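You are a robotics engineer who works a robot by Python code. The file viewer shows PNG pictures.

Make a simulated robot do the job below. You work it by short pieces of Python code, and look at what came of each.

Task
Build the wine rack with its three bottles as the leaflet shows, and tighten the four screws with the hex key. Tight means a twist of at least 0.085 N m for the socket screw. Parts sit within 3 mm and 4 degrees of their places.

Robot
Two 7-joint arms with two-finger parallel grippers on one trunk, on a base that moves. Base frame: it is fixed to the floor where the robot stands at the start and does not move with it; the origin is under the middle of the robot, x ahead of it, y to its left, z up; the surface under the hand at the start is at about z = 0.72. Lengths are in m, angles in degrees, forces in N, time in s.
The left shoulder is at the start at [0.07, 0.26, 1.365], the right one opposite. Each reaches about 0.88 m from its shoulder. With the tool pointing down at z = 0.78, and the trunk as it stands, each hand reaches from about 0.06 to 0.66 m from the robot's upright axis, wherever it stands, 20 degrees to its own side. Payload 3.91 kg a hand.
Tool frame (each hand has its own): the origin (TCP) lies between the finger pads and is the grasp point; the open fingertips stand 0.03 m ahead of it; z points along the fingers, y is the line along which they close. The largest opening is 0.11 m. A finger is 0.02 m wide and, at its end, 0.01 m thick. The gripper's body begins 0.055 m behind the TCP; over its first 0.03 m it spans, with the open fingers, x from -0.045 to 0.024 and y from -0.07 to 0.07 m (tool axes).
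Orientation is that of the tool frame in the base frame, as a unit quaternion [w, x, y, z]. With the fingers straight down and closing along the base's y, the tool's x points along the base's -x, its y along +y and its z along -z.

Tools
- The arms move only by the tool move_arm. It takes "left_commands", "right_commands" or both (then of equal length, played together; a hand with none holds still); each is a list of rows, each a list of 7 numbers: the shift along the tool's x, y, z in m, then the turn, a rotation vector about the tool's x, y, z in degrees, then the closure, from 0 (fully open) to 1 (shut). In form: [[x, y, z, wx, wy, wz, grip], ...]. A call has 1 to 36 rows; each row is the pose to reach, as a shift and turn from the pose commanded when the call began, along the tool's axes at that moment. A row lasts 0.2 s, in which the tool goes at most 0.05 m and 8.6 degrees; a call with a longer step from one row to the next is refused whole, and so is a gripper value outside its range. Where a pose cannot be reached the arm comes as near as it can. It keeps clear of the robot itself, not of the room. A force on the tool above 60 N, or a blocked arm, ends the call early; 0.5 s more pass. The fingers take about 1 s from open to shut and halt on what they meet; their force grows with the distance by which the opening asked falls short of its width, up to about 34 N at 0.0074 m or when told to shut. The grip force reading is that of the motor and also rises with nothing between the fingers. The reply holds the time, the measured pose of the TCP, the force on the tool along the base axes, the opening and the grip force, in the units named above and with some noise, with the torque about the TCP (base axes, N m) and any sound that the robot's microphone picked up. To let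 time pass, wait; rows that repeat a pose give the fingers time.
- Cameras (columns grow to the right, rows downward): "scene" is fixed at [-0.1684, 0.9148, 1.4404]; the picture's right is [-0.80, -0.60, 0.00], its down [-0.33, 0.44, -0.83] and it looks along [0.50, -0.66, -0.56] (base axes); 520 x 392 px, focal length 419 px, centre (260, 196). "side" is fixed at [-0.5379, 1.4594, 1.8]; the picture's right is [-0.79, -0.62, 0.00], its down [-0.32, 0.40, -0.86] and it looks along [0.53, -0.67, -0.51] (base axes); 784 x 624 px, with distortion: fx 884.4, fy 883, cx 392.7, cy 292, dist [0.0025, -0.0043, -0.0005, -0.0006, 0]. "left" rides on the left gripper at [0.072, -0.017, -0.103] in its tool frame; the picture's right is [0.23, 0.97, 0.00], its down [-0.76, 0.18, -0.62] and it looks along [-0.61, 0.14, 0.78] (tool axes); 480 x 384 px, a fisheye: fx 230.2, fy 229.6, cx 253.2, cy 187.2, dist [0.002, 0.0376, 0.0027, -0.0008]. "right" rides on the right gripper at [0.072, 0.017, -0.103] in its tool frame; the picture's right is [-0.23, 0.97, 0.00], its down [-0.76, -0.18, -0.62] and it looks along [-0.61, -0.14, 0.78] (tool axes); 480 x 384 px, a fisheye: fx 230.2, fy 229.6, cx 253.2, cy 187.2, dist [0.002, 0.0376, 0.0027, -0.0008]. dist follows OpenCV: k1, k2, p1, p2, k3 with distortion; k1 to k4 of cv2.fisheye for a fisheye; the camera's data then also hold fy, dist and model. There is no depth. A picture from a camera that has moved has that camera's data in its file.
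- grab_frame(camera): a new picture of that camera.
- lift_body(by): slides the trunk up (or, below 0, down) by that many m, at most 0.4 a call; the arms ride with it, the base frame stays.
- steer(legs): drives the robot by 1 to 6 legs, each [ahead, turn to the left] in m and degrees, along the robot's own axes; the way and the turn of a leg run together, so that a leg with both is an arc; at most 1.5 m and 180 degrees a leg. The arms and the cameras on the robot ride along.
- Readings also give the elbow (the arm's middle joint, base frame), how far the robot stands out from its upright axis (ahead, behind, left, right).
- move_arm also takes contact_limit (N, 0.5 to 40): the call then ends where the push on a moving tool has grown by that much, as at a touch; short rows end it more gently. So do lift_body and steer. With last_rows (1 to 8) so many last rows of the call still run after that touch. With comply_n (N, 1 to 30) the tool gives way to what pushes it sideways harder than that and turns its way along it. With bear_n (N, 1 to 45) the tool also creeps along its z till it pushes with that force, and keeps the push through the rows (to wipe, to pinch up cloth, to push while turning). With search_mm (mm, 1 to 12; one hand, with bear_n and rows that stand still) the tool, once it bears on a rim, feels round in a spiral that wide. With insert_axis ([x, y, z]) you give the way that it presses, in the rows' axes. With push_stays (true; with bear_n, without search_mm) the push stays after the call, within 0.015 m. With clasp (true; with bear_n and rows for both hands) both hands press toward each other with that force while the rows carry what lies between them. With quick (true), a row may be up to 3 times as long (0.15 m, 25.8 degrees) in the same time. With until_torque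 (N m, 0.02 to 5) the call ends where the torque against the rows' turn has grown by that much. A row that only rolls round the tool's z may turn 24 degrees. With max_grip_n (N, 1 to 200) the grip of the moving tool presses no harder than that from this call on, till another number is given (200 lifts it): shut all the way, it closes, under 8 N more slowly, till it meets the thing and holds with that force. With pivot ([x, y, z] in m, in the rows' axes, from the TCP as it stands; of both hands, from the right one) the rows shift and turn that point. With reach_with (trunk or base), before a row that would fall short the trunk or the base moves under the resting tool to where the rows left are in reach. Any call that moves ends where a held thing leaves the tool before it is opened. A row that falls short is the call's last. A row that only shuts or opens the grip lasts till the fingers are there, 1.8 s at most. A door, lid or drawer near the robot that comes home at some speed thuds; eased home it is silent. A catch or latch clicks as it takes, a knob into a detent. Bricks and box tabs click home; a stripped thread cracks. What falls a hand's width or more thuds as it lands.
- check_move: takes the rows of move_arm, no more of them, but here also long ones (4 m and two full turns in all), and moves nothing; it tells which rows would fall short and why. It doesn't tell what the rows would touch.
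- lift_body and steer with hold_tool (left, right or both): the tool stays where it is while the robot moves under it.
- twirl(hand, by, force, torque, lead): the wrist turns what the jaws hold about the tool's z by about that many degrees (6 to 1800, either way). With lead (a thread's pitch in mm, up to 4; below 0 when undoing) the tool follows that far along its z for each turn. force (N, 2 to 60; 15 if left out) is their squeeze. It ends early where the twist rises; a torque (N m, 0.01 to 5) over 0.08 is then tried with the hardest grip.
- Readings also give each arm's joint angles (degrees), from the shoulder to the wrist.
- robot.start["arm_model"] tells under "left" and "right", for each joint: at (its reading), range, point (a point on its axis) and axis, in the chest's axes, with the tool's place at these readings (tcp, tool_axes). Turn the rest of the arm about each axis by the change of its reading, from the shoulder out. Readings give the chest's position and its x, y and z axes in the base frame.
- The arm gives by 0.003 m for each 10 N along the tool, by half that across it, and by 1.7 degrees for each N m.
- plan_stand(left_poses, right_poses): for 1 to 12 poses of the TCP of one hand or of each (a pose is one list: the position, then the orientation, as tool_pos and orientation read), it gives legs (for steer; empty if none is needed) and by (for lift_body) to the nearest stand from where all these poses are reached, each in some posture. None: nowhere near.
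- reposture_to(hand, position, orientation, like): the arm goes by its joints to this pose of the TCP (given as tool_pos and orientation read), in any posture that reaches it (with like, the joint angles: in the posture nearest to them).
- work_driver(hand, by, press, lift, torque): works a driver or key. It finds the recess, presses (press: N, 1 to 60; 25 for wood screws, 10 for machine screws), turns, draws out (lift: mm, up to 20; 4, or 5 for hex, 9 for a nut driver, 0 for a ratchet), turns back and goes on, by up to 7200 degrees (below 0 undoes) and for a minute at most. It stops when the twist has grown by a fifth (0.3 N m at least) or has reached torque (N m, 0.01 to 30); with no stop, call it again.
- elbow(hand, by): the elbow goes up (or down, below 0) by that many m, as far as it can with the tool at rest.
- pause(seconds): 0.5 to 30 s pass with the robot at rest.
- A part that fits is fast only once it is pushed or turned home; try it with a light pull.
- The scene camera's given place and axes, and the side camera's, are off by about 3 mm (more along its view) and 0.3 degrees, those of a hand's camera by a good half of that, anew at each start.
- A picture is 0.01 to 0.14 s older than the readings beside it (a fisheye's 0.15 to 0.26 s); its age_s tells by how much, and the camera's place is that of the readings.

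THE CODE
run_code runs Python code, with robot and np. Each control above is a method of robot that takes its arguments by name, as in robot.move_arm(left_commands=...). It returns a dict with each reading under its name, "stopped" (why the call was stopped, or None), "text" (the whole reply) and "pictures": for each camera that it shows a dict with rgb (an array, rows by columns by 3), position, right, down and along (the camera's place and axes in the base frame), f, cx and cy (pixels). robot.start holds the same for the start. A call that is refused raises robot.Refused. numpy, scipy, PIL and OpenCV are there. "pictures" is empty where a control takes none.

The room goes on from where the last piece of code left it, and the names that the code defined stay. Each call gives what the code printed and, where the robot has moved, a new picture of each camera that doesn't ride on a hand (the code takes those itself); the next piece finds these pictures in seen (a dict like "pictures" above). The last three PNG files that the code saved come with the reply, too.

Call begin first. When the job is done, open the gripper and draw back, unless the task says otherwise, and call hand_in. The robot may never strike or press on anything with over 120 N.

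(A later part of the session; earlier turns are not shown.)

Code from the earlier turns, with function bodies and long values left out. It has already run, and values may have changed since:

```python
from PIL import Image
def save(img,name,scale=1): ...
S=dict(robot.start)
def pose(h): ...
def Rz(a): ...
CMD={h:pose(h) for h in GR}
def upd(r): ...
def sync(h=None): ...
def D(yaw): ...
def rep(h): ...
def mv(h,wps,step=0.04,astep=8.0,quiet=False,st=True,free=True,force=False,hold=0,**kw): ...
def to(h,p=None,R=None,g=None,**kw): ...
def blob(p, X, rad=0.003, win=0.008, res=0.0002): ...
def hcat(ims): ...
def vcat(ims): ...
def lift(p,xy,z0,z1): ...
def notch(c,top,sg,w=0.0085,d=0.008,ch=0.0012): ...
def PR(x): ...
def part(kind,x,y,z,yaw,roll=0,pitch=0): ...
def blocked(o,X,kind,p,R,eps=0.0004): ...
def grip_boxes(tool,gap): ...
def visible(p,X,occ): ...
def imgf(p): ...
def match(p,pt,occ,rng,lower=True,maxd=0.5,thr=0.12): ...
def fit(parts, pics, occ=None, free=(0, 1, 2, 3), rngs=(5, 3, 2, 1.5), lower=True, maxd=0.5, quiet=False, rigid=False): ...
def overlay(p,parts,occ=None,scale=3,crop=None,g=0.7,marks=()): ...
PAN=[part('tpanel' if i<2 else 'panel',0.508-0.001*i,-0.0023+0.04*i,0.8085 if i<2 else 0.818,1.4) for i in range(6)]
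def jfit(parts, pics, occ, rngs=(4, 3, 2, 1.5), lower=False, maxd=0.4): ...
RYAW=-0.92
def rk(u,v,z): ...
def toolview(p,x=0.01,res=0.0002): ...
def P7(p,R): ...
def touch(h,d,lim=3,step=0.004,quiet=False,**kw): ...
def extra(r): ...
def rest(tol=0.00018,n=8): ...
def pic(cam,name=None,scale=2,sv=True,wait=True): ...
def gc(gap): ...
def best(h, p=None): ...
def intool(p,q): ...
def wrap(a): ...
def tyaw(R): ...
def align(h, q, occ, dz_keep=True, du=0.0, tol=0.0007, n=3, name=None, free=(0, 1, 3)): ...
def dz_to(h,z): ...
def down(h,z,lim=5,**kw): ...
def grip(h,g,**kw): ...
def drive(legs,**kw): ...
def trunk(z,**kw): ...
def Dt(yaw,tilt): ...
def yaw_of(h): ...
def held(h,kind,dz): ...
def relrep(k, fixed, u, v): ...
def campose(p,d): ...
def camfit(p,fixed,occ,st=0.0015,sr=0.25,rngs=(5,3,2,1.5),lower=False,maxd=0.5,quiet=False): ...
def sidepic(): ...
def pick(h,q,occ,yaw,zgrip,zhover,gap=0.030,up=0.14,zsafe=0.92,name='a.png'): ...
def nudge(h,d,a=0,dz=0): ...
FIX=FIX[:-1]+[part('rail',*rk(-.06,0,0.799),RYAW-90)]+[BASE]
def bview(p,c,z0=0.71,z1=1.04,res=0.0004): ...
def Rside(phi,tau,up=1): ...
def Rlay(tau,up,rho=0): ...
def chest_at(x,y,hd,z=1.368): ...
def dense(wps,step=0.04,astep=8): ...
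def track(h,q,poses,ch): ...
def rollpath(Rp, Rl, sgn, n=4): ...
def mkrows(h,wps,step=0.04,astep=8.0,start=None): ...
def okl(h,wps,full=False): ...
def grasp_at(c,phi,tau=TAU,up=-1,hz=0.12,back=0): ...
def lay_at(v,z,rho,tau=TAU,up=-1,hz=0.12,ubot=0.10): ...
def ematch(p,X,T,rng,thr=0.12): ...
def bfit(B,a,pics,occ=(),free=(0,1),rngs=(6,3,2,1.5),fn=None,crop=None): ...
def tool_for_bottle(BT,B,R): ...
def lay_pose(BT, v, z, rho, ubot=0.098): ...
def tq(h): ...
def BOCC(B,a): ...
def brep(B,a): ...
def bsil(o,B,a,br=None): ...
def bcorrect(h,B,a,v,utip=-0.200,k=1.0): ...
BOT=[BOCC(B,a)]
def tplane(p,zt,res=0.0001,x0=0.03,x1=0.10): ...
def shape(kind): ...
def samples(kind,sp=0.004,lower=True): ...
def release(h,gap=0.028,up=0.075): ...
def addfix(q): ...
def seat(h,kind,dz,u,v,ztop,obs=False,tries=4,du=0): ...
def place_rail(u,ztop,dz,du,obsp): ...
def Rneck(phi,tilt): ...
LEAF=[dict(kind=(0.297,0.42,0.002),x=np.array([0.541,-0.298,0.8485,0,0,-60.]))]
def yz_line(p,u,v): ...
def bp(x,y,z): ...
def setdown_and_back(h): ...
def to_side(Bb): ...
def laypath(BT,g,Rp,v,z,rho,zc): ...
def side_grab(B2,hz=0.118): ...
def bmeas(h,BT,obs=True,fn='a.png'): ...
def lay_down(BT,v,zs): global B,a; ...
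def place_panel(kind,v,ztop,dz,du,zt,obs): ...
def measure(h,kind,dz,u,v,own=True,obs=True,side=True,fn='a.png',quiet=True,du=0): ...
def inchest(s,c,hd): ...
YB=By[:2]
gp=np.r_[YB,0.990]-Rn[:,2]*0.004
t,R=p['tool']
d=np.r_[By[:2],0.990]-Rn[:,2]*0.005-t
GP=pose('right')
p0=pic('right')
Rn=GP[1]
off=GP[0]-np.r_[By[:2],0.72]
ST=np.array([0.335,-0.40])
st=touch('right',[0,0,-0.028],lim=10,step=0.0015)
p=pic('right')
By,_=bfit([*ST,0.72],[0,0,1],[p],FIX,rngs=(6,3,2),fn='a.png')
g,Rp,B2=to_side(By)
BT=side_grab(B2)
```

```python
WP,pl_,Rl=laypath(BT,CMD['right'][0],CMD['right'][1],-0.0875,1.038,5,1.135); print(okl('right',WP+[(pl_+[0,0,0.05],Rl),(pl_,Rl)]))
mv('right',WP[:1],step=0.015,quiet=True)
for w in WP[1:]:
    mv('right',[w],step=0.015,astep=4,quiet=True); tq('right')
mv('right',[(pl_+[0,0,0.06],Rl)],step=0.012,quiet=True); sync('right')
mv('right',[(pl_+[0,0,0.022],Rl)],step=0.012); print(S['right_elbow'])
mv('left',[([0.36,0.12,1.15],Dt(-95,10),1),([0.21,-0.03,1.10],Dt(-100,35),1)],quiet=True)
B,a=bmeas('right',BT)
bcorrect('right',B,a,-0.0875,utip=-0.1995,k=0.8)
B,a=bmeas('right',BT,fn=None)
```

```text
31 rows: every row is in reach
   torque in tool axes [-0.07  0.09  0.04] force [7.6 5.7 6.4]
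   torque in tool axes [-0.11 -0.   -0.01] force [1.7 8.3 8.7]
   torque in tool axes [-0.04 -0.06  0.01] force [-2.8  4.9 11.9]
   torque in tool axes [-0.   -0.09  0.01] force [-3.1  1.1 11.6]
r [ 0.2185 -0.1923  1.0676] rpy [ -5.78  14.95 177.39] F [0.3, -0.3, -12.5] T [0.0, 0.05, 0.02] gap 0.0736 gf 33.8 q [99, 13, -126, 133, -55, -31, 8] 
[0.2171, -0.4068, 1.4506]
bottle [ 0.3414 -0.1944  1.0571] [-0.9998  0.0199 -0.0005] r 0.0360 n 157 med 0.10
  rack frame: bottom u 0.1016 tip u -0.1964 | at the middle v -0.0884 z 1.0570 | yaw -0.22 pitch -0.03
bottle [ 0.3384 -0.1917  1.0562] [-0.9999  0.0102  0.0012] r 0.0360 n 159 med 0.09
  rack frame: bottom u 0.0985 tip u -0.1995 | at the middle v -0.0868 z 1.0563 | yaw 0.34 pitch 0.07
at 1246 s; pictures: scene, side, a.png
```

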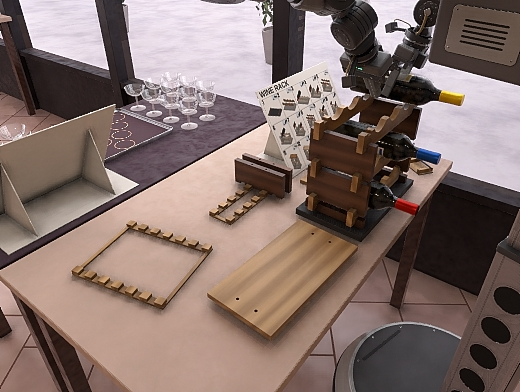

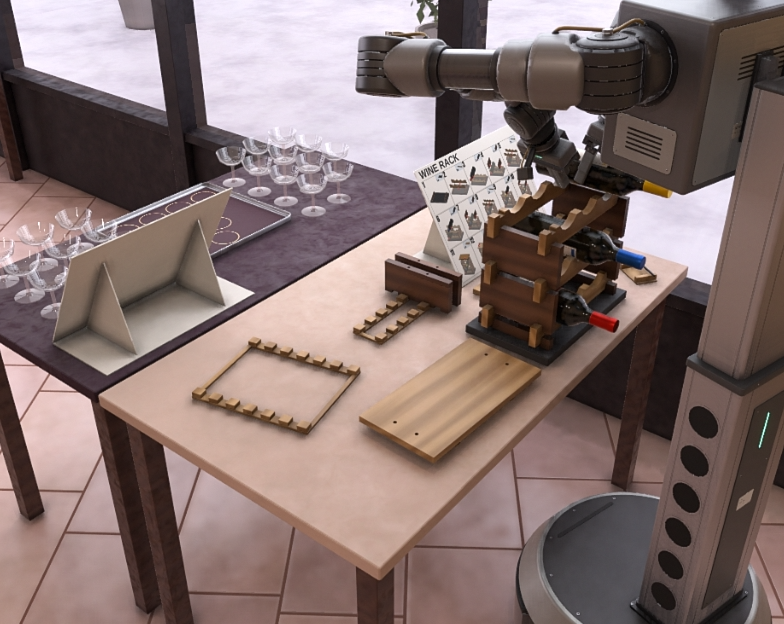

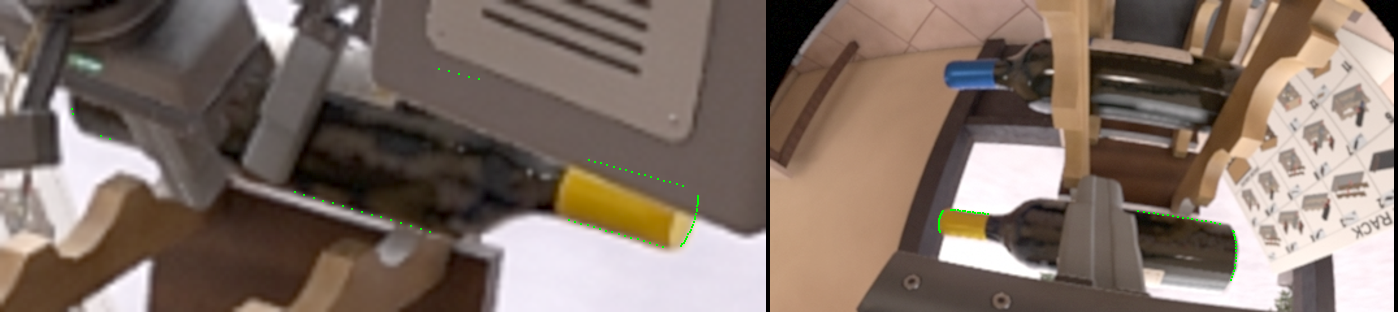

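```python
lay_down(BT,-0.0875,1.037)
```

```text
! stopped in row 13 (right hand): the force on the tool changed by as much as was asked; the commanded pose now lies on the row's line, as far along as the tool got []
touch [ 0.2129 -0.1906  1.0478] [-0.2, -0.9, -11.0] -> r [ 0.213  -0.1906  1.0478] rpy [ -5.66  14.95 177.4 ] F [0.3, -0.1, -12.0] T [-0.03, 0.07, 0.03] gap 0.0736 gf 33.7 q [96, 12, -127, 132, -55, -34, 7] 
bottle [ 0.3366 -0.192   1.04  ] [-0.9999  0.012  -0.0104] r 0.0360 n 190 med 0.15
  rack frame: bottom u 0.0967 tip u -0.2013 | at the middle v -0.0869 z 1.0390 | yaw 0.23 pitch -0.60
r [ 0.213  -0.1905  1.0477] rpy [ -5.78  14.95 177.39] F [0.6, -2.0, -5.9] T [0.02, 0.06, 0.01] gap 0.0736 gf 34.0 q [96, 12, -127, 132, -55, -34, 7] 
r [ 0.2131 -0.1901  1.0478] rpy [ -5.65  15.07 177.52] F [0.4, 0.4, 0.6] T [0.02, 0.0, 0.03] gap 0.0796 gf 0.0 q [96, 12, -127, 132, -55, -34, 7] 
r [ 0.2132 -0.1902  1.0477] rpy [ -5.65  15.07 177.52] F [0.4, -0.2, 0.8] T [-0.01, -0.01, -0.01] gap 0.0972 gf 0.1 q [96, 12, -127, 132, -55, -34, 7] 
r [ 0.1937 -0.197   1.1262] rpy [ -5.65  15.07 177.52] F [0.0, -0.1, -0.2] T [0.0, 0.0, -0.02] gap 0.0972 gf 0.0 q [108, 13, -122, 143, -58, -26, 19] 
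bottle [ 0.3361 -0.1927  1.0394] [-0.9999  0.0139 -0.0094] r 0.0360 n 206 med 0.14
  rack frame: bottom u 0.0962 tip u -0.2018 | at the middle v -0.0875 z 1.0384 | yaw 0.13 pitch -0.54
at 1264 s; pictures: scene, side, a.png
```

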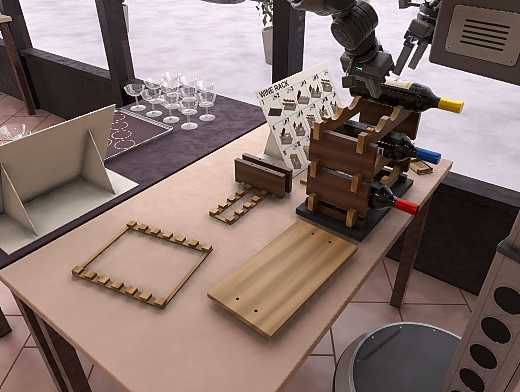

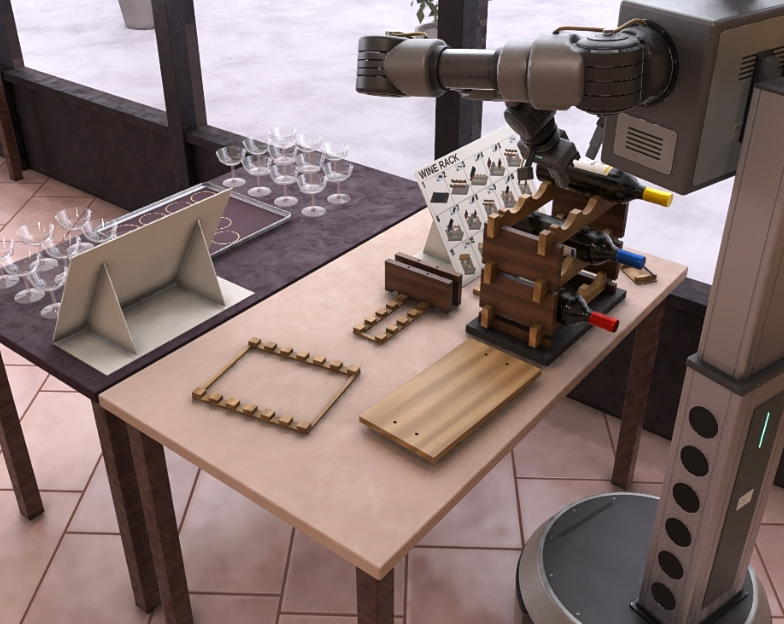

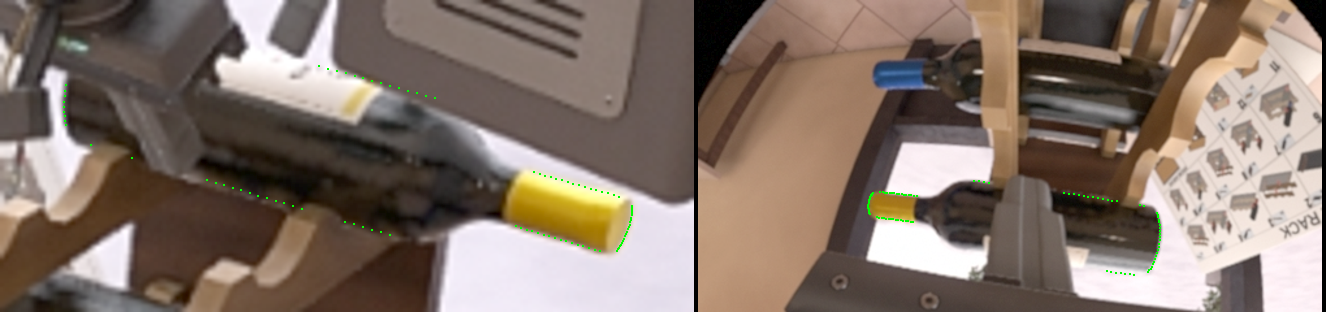

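```python
t,R=CMD['right']; mv('right',[(t+R[:,2]*0.082,R)],step=0.005,contact_limit=3,free=False)
assert not S['stopped']
grip('right',gc(0.081)); grip('right',1); t,R=pose('right'); BT=(R.T@(B-t),R.T@a); print(BT)
BOT.pop()
to('right',CMD['right'][0]+[0,0,0.006],free=False,step=0.002)
to('right',CMD['right'][0]+[0.0025,0,0],free=False)
B,a=bmeas('right',BT,fn=None)
```

```text
r [ 0.2144 -0.1899  1.0499] rpy [ -5.65  15.07 177.52] F [-0.3, -0.5, 0.4] T [0.0, -0.02, 0.04] gap 0.0972 gf 0.0 q [96, 13, -126, 132, -56, -33, 7] 
r [ 0.2145 -0.1899  1.0497] rpy [ -5.65  15.07 177.52] F [0.3, -0.1, -0.5] T [0.0, 0.0, -0.01] gap 0.0804 gf 0.1 q [96, 13, -126, 132, -56, -33, 7] 
r [ 0.2134 -0.1916  1.0492] rpy [ -5.66  15.07 177.4 ] F [0.0, -0.7, 0.2] T [0.01, -0.04, 0.0] gap 0.0734 gf 33.6 q [96, 13, -126, 132, -56, -33, 7] 
(array([ 0.1159, -0.0003,  0.0416]), array([-0.9676,  0.0066, -0.2526]))
r [ 0.2162 -0.1917  1.0521] rpy [ -5.64  14.73 177.53] F [-0.5, 0.4, -11.8] T [0.01, 0.05, -0.02] gap 0.0734 gf 34.4 q [97, 12, -126, 132, -55, -33, 8] 
r [ 0.2175 -0.1916  1.051 ] rpy [ -5.64  14.84 177.53] F [-0.4, 0.1, -12.1] T [0.01, 0.03, -0.02] gap 0.0734 gf 34.2 q [96, 12, -126, 131, -55, -32, 7] 
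bottle [ 0.3404 -0.194   1.0385] [-0.9998  0.0192 -0.0021] r 0.0360 n 194 med 0.12
  rack frame: bottom u 0.1005 tip u -0.1975 | at the middle v -0.0881 z 1.0383 | yaw -0.18 pitch -0.12
at 1277 s; pictures: scene, side
```

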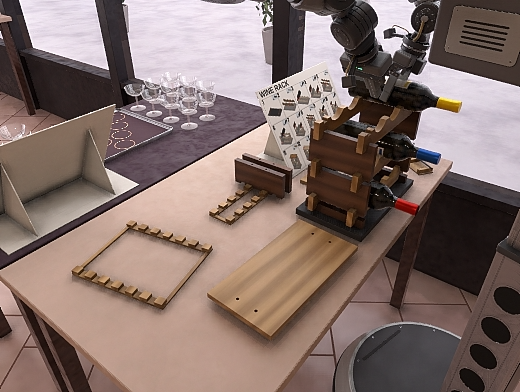

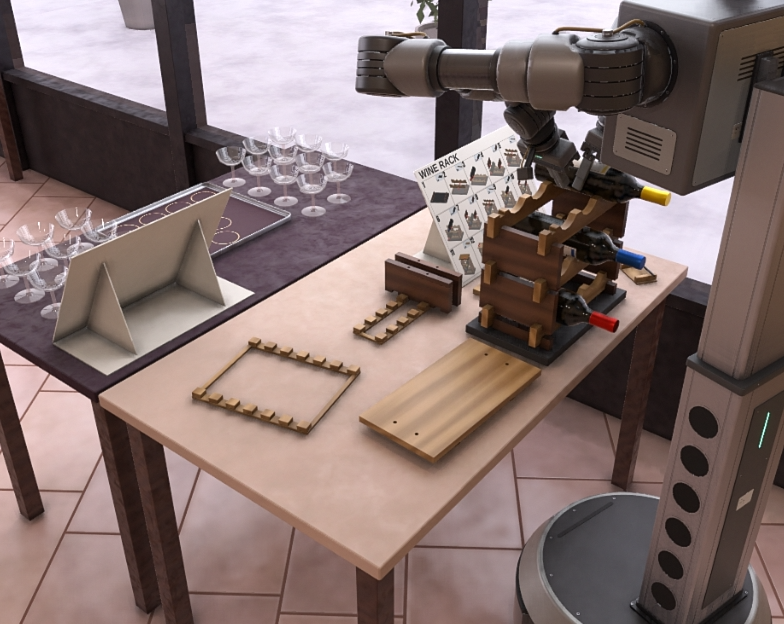

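```python
to('right',CMD['right'][0]+[-0.0011,0.0004,0],free=False)
B,a=bmeas('right',BT,fn=None)
mv('right',[(CMD['right'][0]+[0,0,-0.0035],CMD['right'][1])],step=0.001,free=False)
B,a=bmeas('right',BT,fn=None)
```

```text
r [ 0.2179 -0.1891  1.0502] rpy [ -5.64  14.84 177.53] F [-0.4, -0.2, -11.8] T [0.0, 0.03, 0.01] gap 0.0734 gf 34.4 q [96, 12, -126, 132, -55, -32, 7] 
bottle [ 0.3385 -0.192   1.0402] [-0.9998  0.0175 -0.0051] r 0.0360 n 190 med 0.14
  rack frame: bottom u 0.0986 tip u -0.1994 | at the middle v -0.0864 z 1.0396 | yaw -0.09 pitch -0.29
r [ 0.2156 -0.1909  1.049 ] rpy [ -5.65  14.96 177.52] F [1.1, -1.5, 0.3] T [-0.02, 0.01, -0.06] gap 0.0734 gf 33.7 q [96, 12, -126, 131, -55, -33, 7] 
bottle [ 0.3387 -0.1934  1.0386] [-0.9999  0.0162 -0.0061] r 0.0360 n 192 med 0.12
  rack frame: bottom u 0.0989 tip u -0.1991 | at the middle v -0.0879 z 1.0380 | yaw -0.01 pitch -0.35
at 1283 s; pictures: scene, side
```

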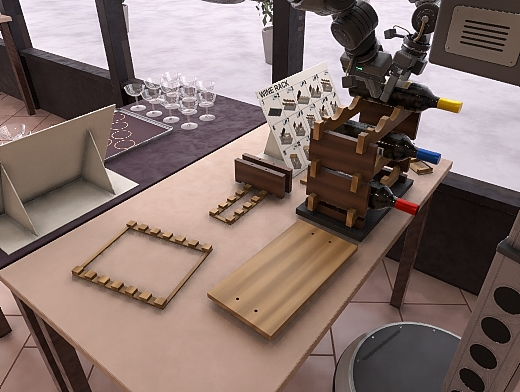

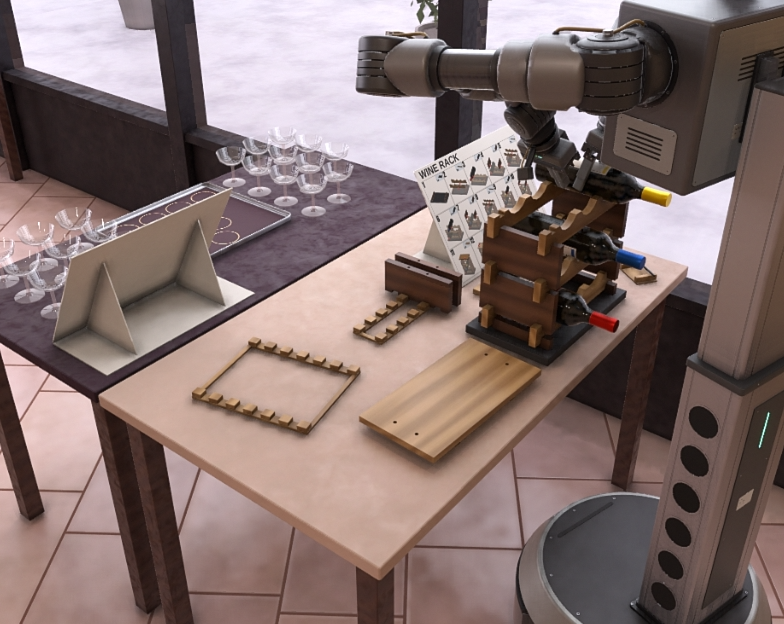

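```python
grip('right',gc(0.080)); grip('right',gc(0.098))
t,R=CMD['right']; mv('right',[(t-R[:,2]*0.075,R)],step=0.012,contact_limit=5,quiet=True)
ps=[sidepic(),camfit(pic('left'),FIX,FIX+BOT+[BOCC(B,a)],quiet=True)]
B,a=bfit(B,a,ps,FIX,free=(0,1,2,3,4)); brep(B,a); BOT.append(BOCC(B,a))
mv('left',[([0.32,0.03,1.13],Dt(-100,25)),([0.44,0.14,1.13],D(-150))],quiet=True)
mv('right',[([0.24,-0.22,1.15],D(-200),1),([0.24,-0.36,1.18],D(-270),1),([0.20,-0.40,1.16],Dt(-300,30),1)],quiet=True)
drive([[0,-7]],hold_tool='both')
for q in PAN[:2]: q['x'][2]=0.8087
o=pick('left',PAN[1],PAN[:2],-178.6,0.819,0.862,gap=0.028,up=0.20,zsafe=1.0)
```

```text
r [ 0.2147 -0.1906  1.0496] rpy [ -5.65  14.96 177.52] F [0.6, -0.7, -0.2] T [0.03, -0.05, 0.04] gap 0.0807 gf 0.0 q [96, 12, -126, 132, -55, -33, 7] 
r [ 0.2162 -0.1897  1.0512] rpy [ -5.65  14.96 177.52] F [0.0, 1.1, 0.1] T [0.06, -0.01, -0.01] gap 0.0986 gf 0.1 q [96, 12, -126, 132, -55, -33, 7] 
bottle [ 0.3387 -0.1933  1.0389] [-0.9998  0.0163 -0.0071] r 0.0360 n 208 med 0.18
  rack frame: bottom u 0.0988 tip u -0.1992 | at the middle v -0.0878 z 1.0382 | yaw -0.01 pitch -0.41
base [-0.1253, 0.0199, -22.5] chest [-0.1243, 0.0181, 1.4089] None []
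 align: part [0.506  0.0379 0.8087 1.1878] off mm [2.  2.4] deg -0.22
 align: part [0.5071 0.0372 0.8087 1.045 ] off mm [0.3 0. ] deg -0.36
 align: part [0.5069 0.0378 0.8087 1.1401] off mm [-1.4  0.5] deg 0.17
l [0.5087 0.0392 0.8173] rpy [   0.      0.11 -178.97] F [0.6, 0.0, 1.0] T [-0.01, 0.01, 0.05] gap 0.0158 gf 34.3 q [66, 12, -127, 43, -44, 10, -23] 
l [0.5083 0.0379 1.0176] rpy [   0.      0.11 -178.97] F [0.8, -0.4, -1.1] T [-0.02, 0.01, 0.02] gap 0.0158 gf 34.3 q [89, 26, -117, 80, -63, 4, -12] 
tpanel [   0.5063    0.0375    1.0097 -178.2624    0.        2.7854] n 47 med 0.07 moved [-1.75 -0.13 -0.13  0.71  0.    2.79]
in hand [-1.8  0.1  8.7] expected dz -8.6
at 1328 s; pictures: scene, side, a.png
```

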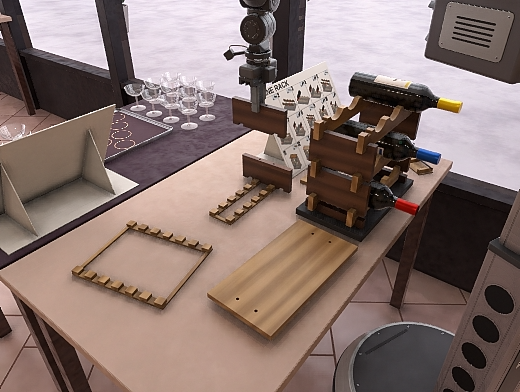

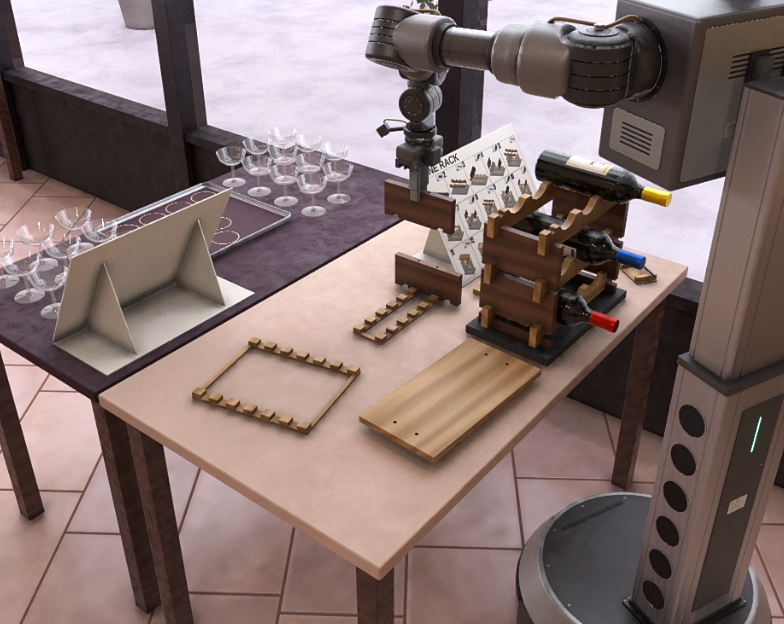

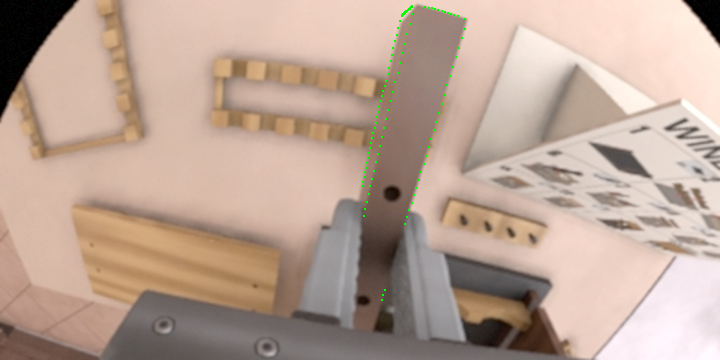

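```python
to('left',[0.47,0.04,1.19],quiet=True)
drive([[-0.04,0]])
to('right',[0.15,-0.39,1.14],Dt(-300,35),quiet=True); print(S['right_elbow'])
okk=place_panel('tpanel',-0.145,1.083,-0.0086,-0.0018,1.19,True)
```

```text
base [-0.1632, 0.0334, -22.5] chest [-0.1618, 0.0335, 1.41] None []
[-0.1358, -0.607, 1.4378]
l [ 0.2402 -0.25    1.1226] rpy [ -0.12   0.34 178.85] F [-0.3, 0.0, -2.0] T [0.0, 0.0, 0.03] gap 0.0158 gf 33.8 q [101, -18, -112, 74, -68, 16, 25] 
  off mm [ 3.6 -2.5] top 1.1124 yaw -0.52 pitch -0.26
  off mm [-1.   1.6] top 1.1032 yaw 0.18 pitch 0.23
  off mm [-0.3  0.7] top 1.1036 yaw 0.32 pitch 0.30
  ! stopped in row 13 (left hand): the force on the tool changed by as much as was asked; the commanded pose now lies on the row's line, as far along as the tool got []
touch [ 0.239  -0.2474  1.0925] [-0.4, 0.1, -1.0] -> l [ 0.2388 -0.2473  1.0923] rpy [ -0.12   0.34 179.31] F [-0.2, 1.0, -0.8] T [0.04, 0.05, -0.05] gap 0.0158 gf 34.0 q [97, -19, -114, 73, -67, 14, 25] 
  off mm [-0.1  0.4] top 1.0821 yaw 0.06 pitch 0.15
SEATED
at 1358 s; pictures: scene, side, a.png
```

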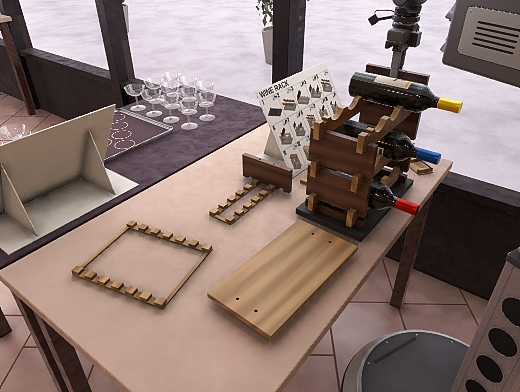

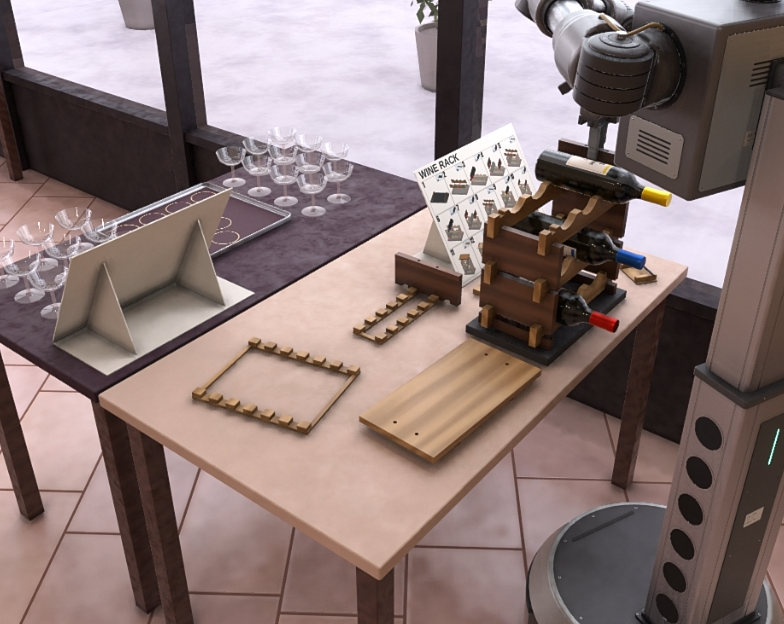

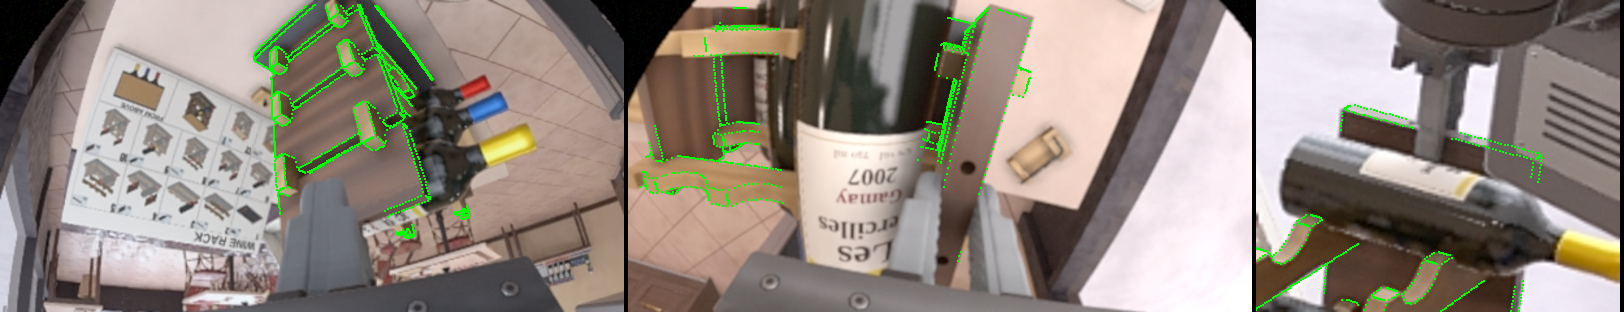

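```python
release('left',0.026,0.07); addfix(part('tpanel',*rk(0,-0.145,1.0825),RYAW))
mv('left',[([0.34,-0.12,1.17],D(-180)),([0.46,0.04,1.15],D(-180))],quiet=True)
to('right',[0.12,-0.40,1.22],quiet=True)
drive([[0.04,0]]); trunk(1.37)
o=pick('left',PAN[0],PAN[:1],-178.6,0.816,0.862,gap=0.028,up=0.24,zsafe=1.05)
trunk(1.41); to('left',[0.49,0.05,1.15],quiet=True); drive([[-0.06,0]])
```

```text
l [ 0.2389 -0.2476  1.0921] rpy [ -0.12   0.23 179.31] F [-0.5, -1.5, -0.2] T [0.0, 0.0, -0.04] gap 0.0257 gf 0.0 q [97, -19, -114, 72, -67, 14, 25] 
base [-0.1301, 0.0178, -22.3] chest [-0.1251, 0.018, 1.4111] None []
chest [-0.1241, 0.0184, 1.3686] None []
 align: part [ 0.5086 -0.0032  0.8087  1.4796] off mm [-1.2  4.1] deg 0.11
 align: part [ 0.5072 -0.0018  0.8087  1.3109] off mm [-0.2 -0.7] deg 0.03
l [0.5098 0.0023 0.8165] rpy [  -0.     -0.23 -178.28] F [-0.2, -0.6, 0.7] T [-0.06, 0.02, 0.0] gap 0.0155 gf 34.1 q [72, 10, -126, 47, -48, 11, -19] 
l [ 0.5068 -0.0005  1.0591] rpy [   0.      0.   -178.17] F [-1.2, 0.1, -2.1] T [0.04, -0.02, 0.0] gap 0.0155 gf 34.4 q [98, 22, -116, 81, -68, 11, -7] 
tpanel [   0.5065   -0.0019    1.0525 -178.3997    0.       -0.7487] n 47 med 0.14 moved [-1.95  0.15  1.35 -0.2   0.   -0.75]
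in hand [-1.9 -0.2  6.5] expected dz -7.8
chest [-0.1244, 0.0188, 1.407] None []
base [-0.1807, 0.0413, -22.4] chest [-0.1798, 0.041, 1.408] None []
at 1405 s; pictures: scene, side, a.png
```

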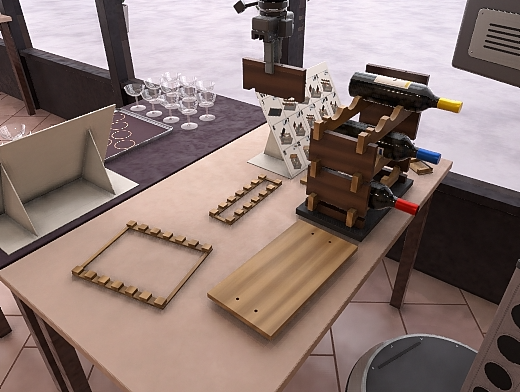

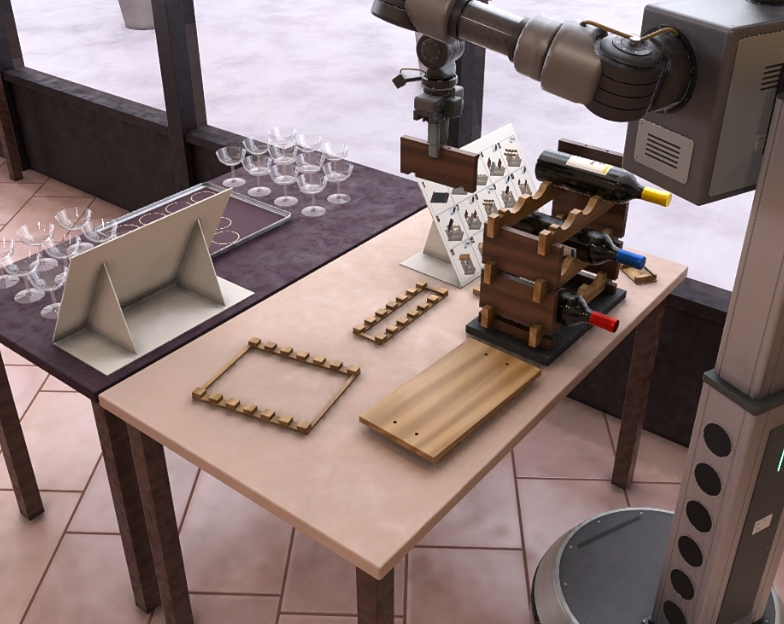

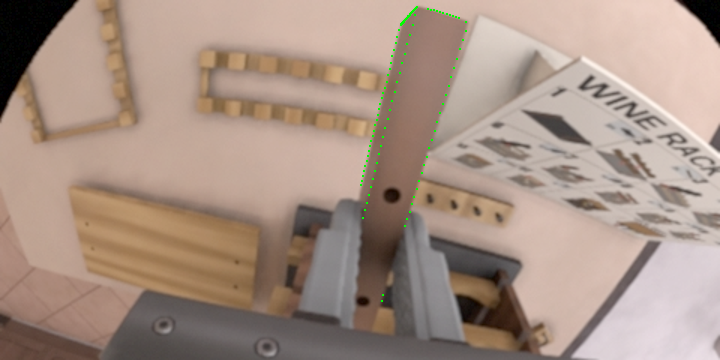

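```python
mv('right',[([0.14,-0.30,1.21],Dt(-300,35)),([0.17,-0.12,1.15],Dt(-295,40))],quiet=True)
okk=place_panel('tpanel',0.145,1.0825,-0.0075,-0.0019,1.145,True)
```

```text
l [0.2464 0.0406 1.1198] rpy [ -0.     0.11 179.08] F [-0.5, 0.1, -1.6] T [0.01, 0.02, 0.01] gap 0.0155 gf 34.3 q [102, 22, -113, 130, -69, -3, 36] 
  off mm [ 2.1 -1.1] top 1.1108 yaw -0.37 pitch 0.39
  off mm [ 1.1 -0. ] top 1.1042 yaw -0.79 pitch 0.24
  off mm [ 0.3 -0.8] top 1.1036 yaw -0.19 pitch 0.34
  ! stopped in row 13 (left hand): the force on the tool changed by as much as was asked; the commanded pose now lies on the row's line, as far along as the tool got []
touch [0.2448 0.0421 1.0925] [-0.9, 0.9, -1.8] -> l [0.2446 0.0421 1.0927] rpy [  0.    -0.11 179.54] F [0.6, -0.7, -1.8] T [0.0, -0.01, -0.04] gap 0.0155 gf 34.8 q [98, 22, -114, 128, -68, -7, 35] 
  off mm [ 0.3 -0. ] top 1.0824 yaw -0.33 pitch -0.33
SEATED
at 1427 s; pictures: scene, side, a.png
```

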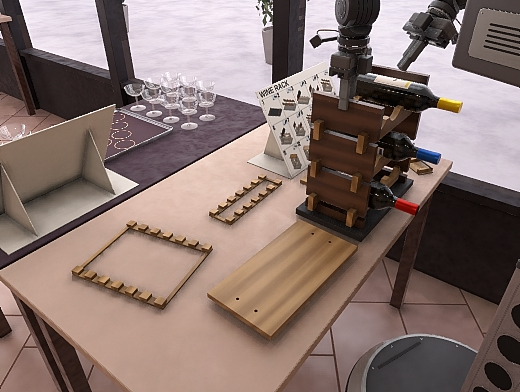

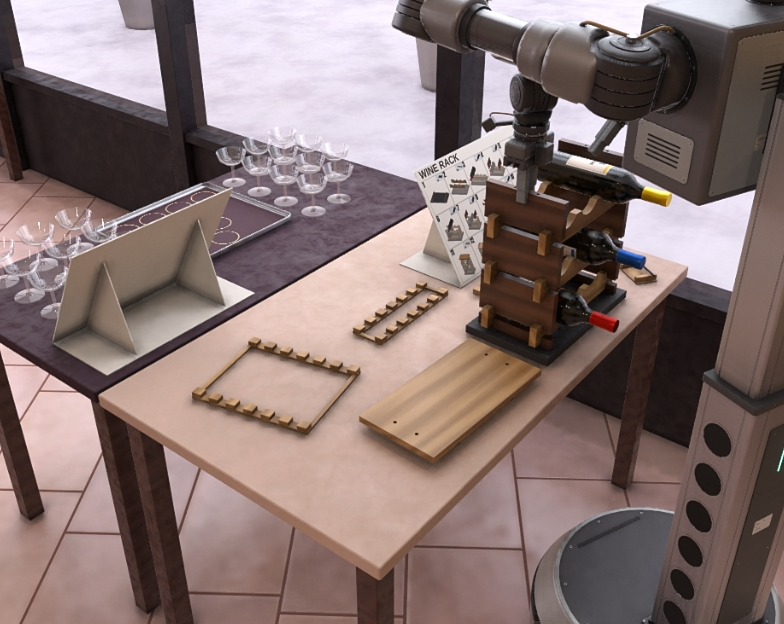

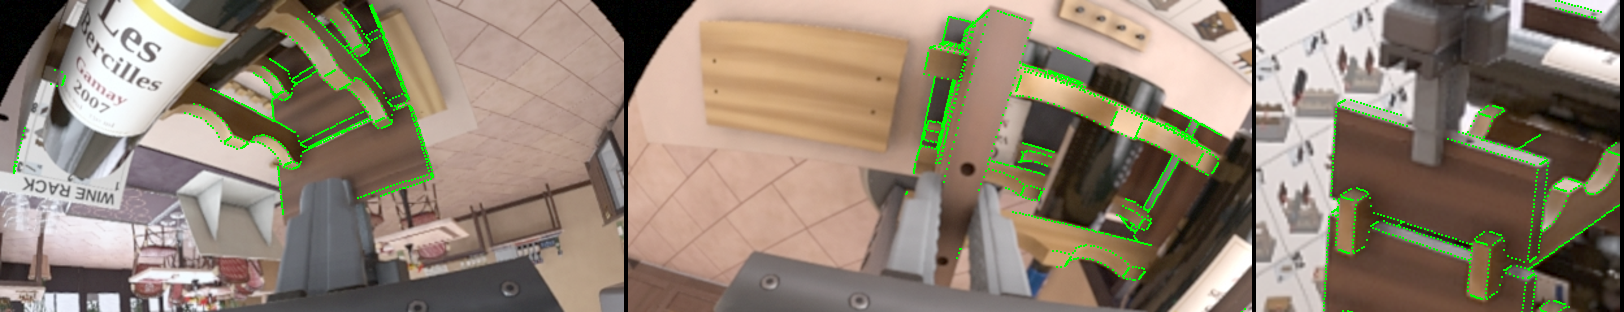

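```python
release('left',0.028,0.07); addfix(part('tpanel',*rk(0,0.145,1.0825),RYAW))
mv('right',[([0.14,-0.30,1.21],Dt(-300,35)),([0.10,-0.42,1.20],Dt(-300,25))],quiet=True)
def holes_seen(p,z=1.0825,pred=None,rad=0.0028,win=0.007):
    out={}
    for i,(u,v) in enumerate([(.026,.145),(-.026,.145),(.026,-.145),(-.026,-.145)]):
        X=rk(u,v,z) if pred is None else pred[i]
        if not visible(p,X[None],[])[0]: continue
        b=blob(p,X,rad,win)
        if b and b[1]>0.35: d=Rz(-RYAW)@(b[3]-rk(u,v,z)); out[i]=b[3]; print('  hole',i,'off mm',(d[:2]*1000).round(2),'dist %.2f'%np.linalg.norm(X-p['position']))
    return out
for v in(0.145,0,-0.145):
    to('left',rk(-0.02,v-0.017,1.19 if v==0 else 1.16),D(-180),g=0,quiet=True)
    p=camfit(pic('left'),FIX,FIX+BOT); holes_seen(p)
    if v==0: overlay(p,FIX,FIX+BOT,scale=2).save('b.png')
mv('left',[([0.3,-0.05,1.19],D(-180)),([0.42,0.2,1.17],D(-150))],quiet=True)
print(okl('left',[([0.35,0.45,1.0],D(-90)),([0.22,0.56,0.80],Dt(-90,55))]))
```

```text
l [0.2449 0.042  1.0926] rpy [  0.    -0.11 179.54] F [-0.5, -0.3, 0.3] T [0.01, 0.01, -0.01] gap 0.0278 gf 0.1 q [98, 22, -114, 128, -68, -7, 35] 
cam moved mm [ 1.9 -0.2  0.7] deg [-0.17  0.06 -0.24] n 622 med 0.31
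  hole 0 off mm [ 0.12 -0.43] dist 0.18
  hole 1 off mm [ 0.33 -0.5 ] dist 0.20
  hole 3 off mm [-0.07 -0.8 ] dist 0.35
cam moved mm [ 2.3 -0.7  1.8] deg [ 0.1   0.19 -0.31] n 558 med 0.32
  hole 0 off mm [0.22 0.1 ] dist 0.26
  hole 1 off mm [0.14 0.04] dist 0.27
  hole 2 off mm [-0.42 -0.63] dist 0.26
  hole 3 off mm [-0.33 -0.59] dist 0.27
cam moved mm [ 2.  -1.2 -0.7] deg [ 0.18  0.22 -0.24] n 471 med 0.28
  hole 2 off mm [ 0.37 -0.11] dist 0.18
  hole 3 off mm [ 0.5  -0.17] dist 0.20
15 rows: left hand would fall short: row 15 (row 15: the arm is stretched; short by 0.019 m and 4.0 degrees; the last pose is in reach with the trunk moved by -0.15 m; with reach_with the robot looks for a pla
at 1451 s; pictures: scene, side, b.png
```

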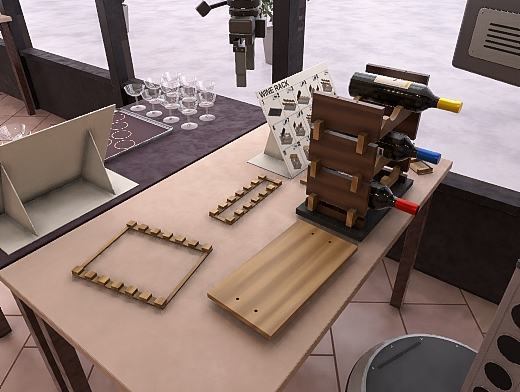

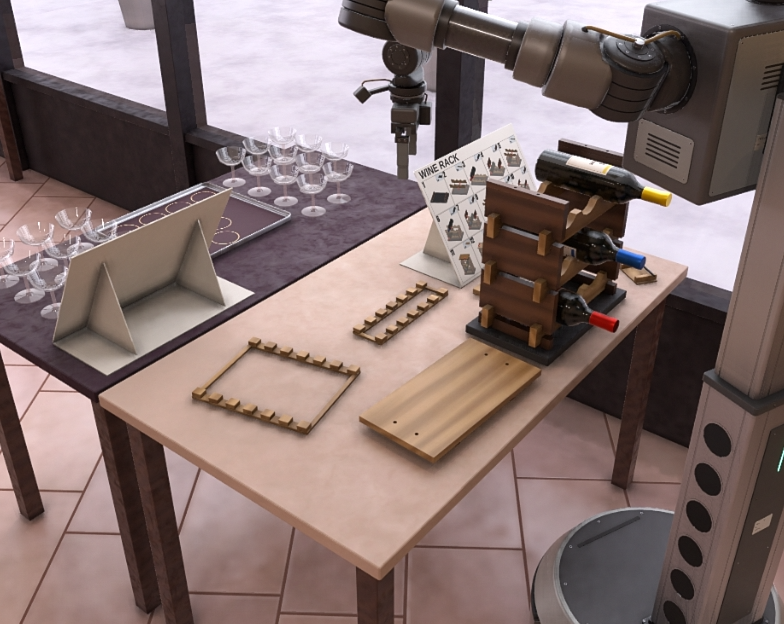

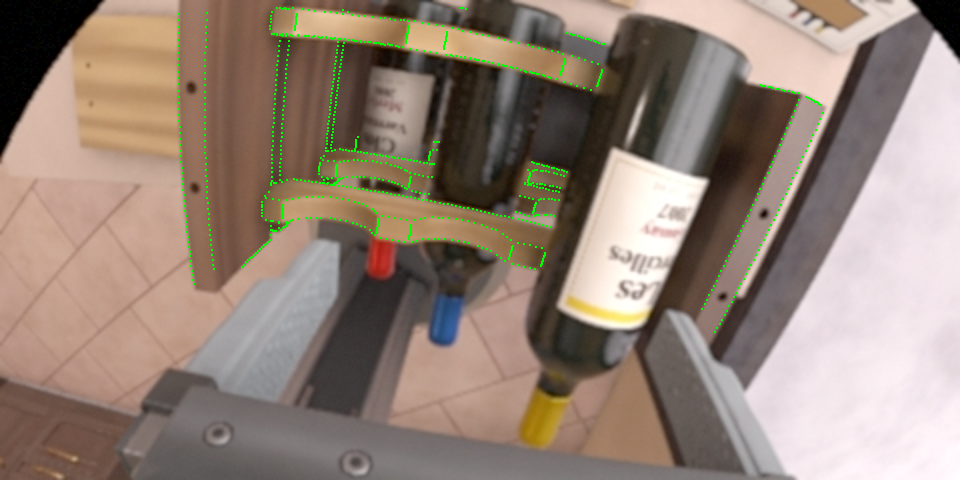

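```python
to('left',[0.40,0.36,1.15],D(-100),quiet=True)
drive([[-0.16,0],[0,22]]); print(S['right_elbow'],pose('right')[0],pose('left')[0])
trunk(1.22)
def Rflat(phi,tau=0,side=1):
    # tool z level (tipped down by tau) toward phi, closing up and down, camera on the left (side=1)
    ph,t=np.radians(phi),np.radians(tau); z=np.array([np.cos(ph)*np.cos(t),np.sin(ph)*np.cos(t),-np.sin(t)]); x=side*np.array([-np.sin(ph),np.cos(ph),0]); return np.c_[x,np.cross(z,x),z]
print(pose('left')[0],tyaw(pose('left')[1]))
W=[([0.10,0.45,0.95],D(-90),1),([0.06,0.35,0.88],Rflat(0,45),1),([0.05,0.30,0.80],Rflat(0,15),1),([0.04,0.30,0.765],Rflat(0,0),1)]
print(okl('left',W,True))
```

```text
base [-0.3304, 0.1054, -0.2] chest [-0.3301, 0.1049, 1.4115] None []
[-0.0901, -0.4892, 1.4781] [ 0.1064 -0.2174  1.2039] [0.0827 0.6177 1.1519]
chest [-0.335, 0.103, 1.2206] None []
[0.0799 0.6177 0.9626] -77.49905713581893
16 rows: left hand would fall short: row 9, 10, 11, 12, 13, 14, 15, 16 (row 9: joint 3, 4 at its end (1 is at the shoulder); short by 0.019 m and 7.0 degrees; another posture of the arm reaches the last pose; with reach_with the robot looks for a place from which the rows are in reach)
at 1464 s; pictures: scene, side
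```

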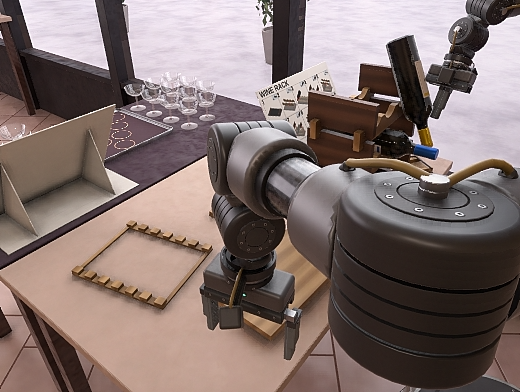

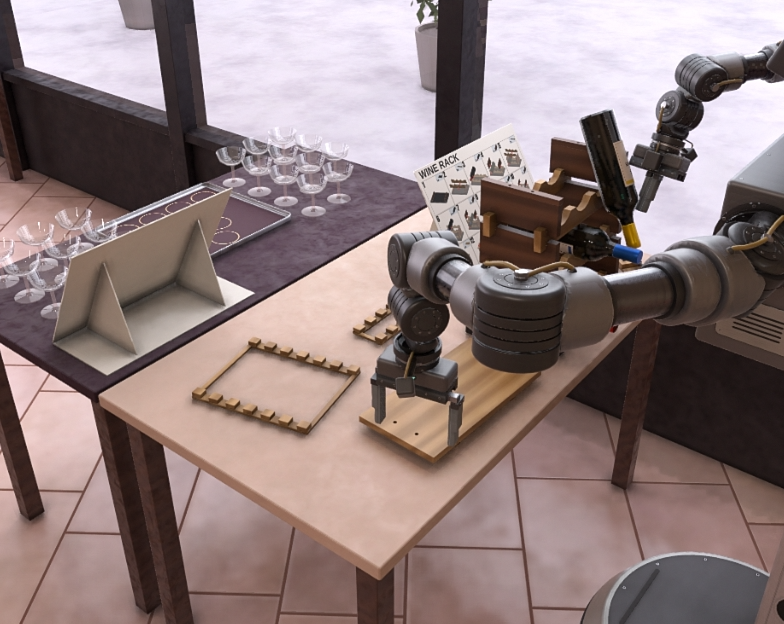

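```python
print({k:S[k] for k in S if k.startswith('right_')})
s1=robot.grab_frame(camera='side')['pictures']['side']; c1=robot.grab_frame(camera='scene')['pictures']['scene']; r1_=robot.grab_frame(camera='right')['pictures']['right']
save(s1['rgb'][80:330,520:740],'a.png',4); save(c1['rgb'][10:200,340:500],'b.png',5); save(r1_['rgb'],'c.png',2)
```

```text
{'right_tool_pos': [0.098, -0.2179, 1.0127], 'right_orientation': [0.167, -0.646, 0.731, 0.143], 'right_contact_force': [-16.2, -2.9, 3.6], 'right_ft_torque': [0.05, -0.21, 0.07], 'right_finger_gap': 0.0, 'right_gripper_force': 24.7, 'right_joint angles': [115.7, 65.1, -117.5, 123.4, -57.4, 17.0, 68.1], 'right_elbow': [-0.09, -0.4867, 1.2851], 'right_mean force': [-16.08, -3.87, 2.74]}
at 1464 s; pictures: a.png, b.png, c.png
```

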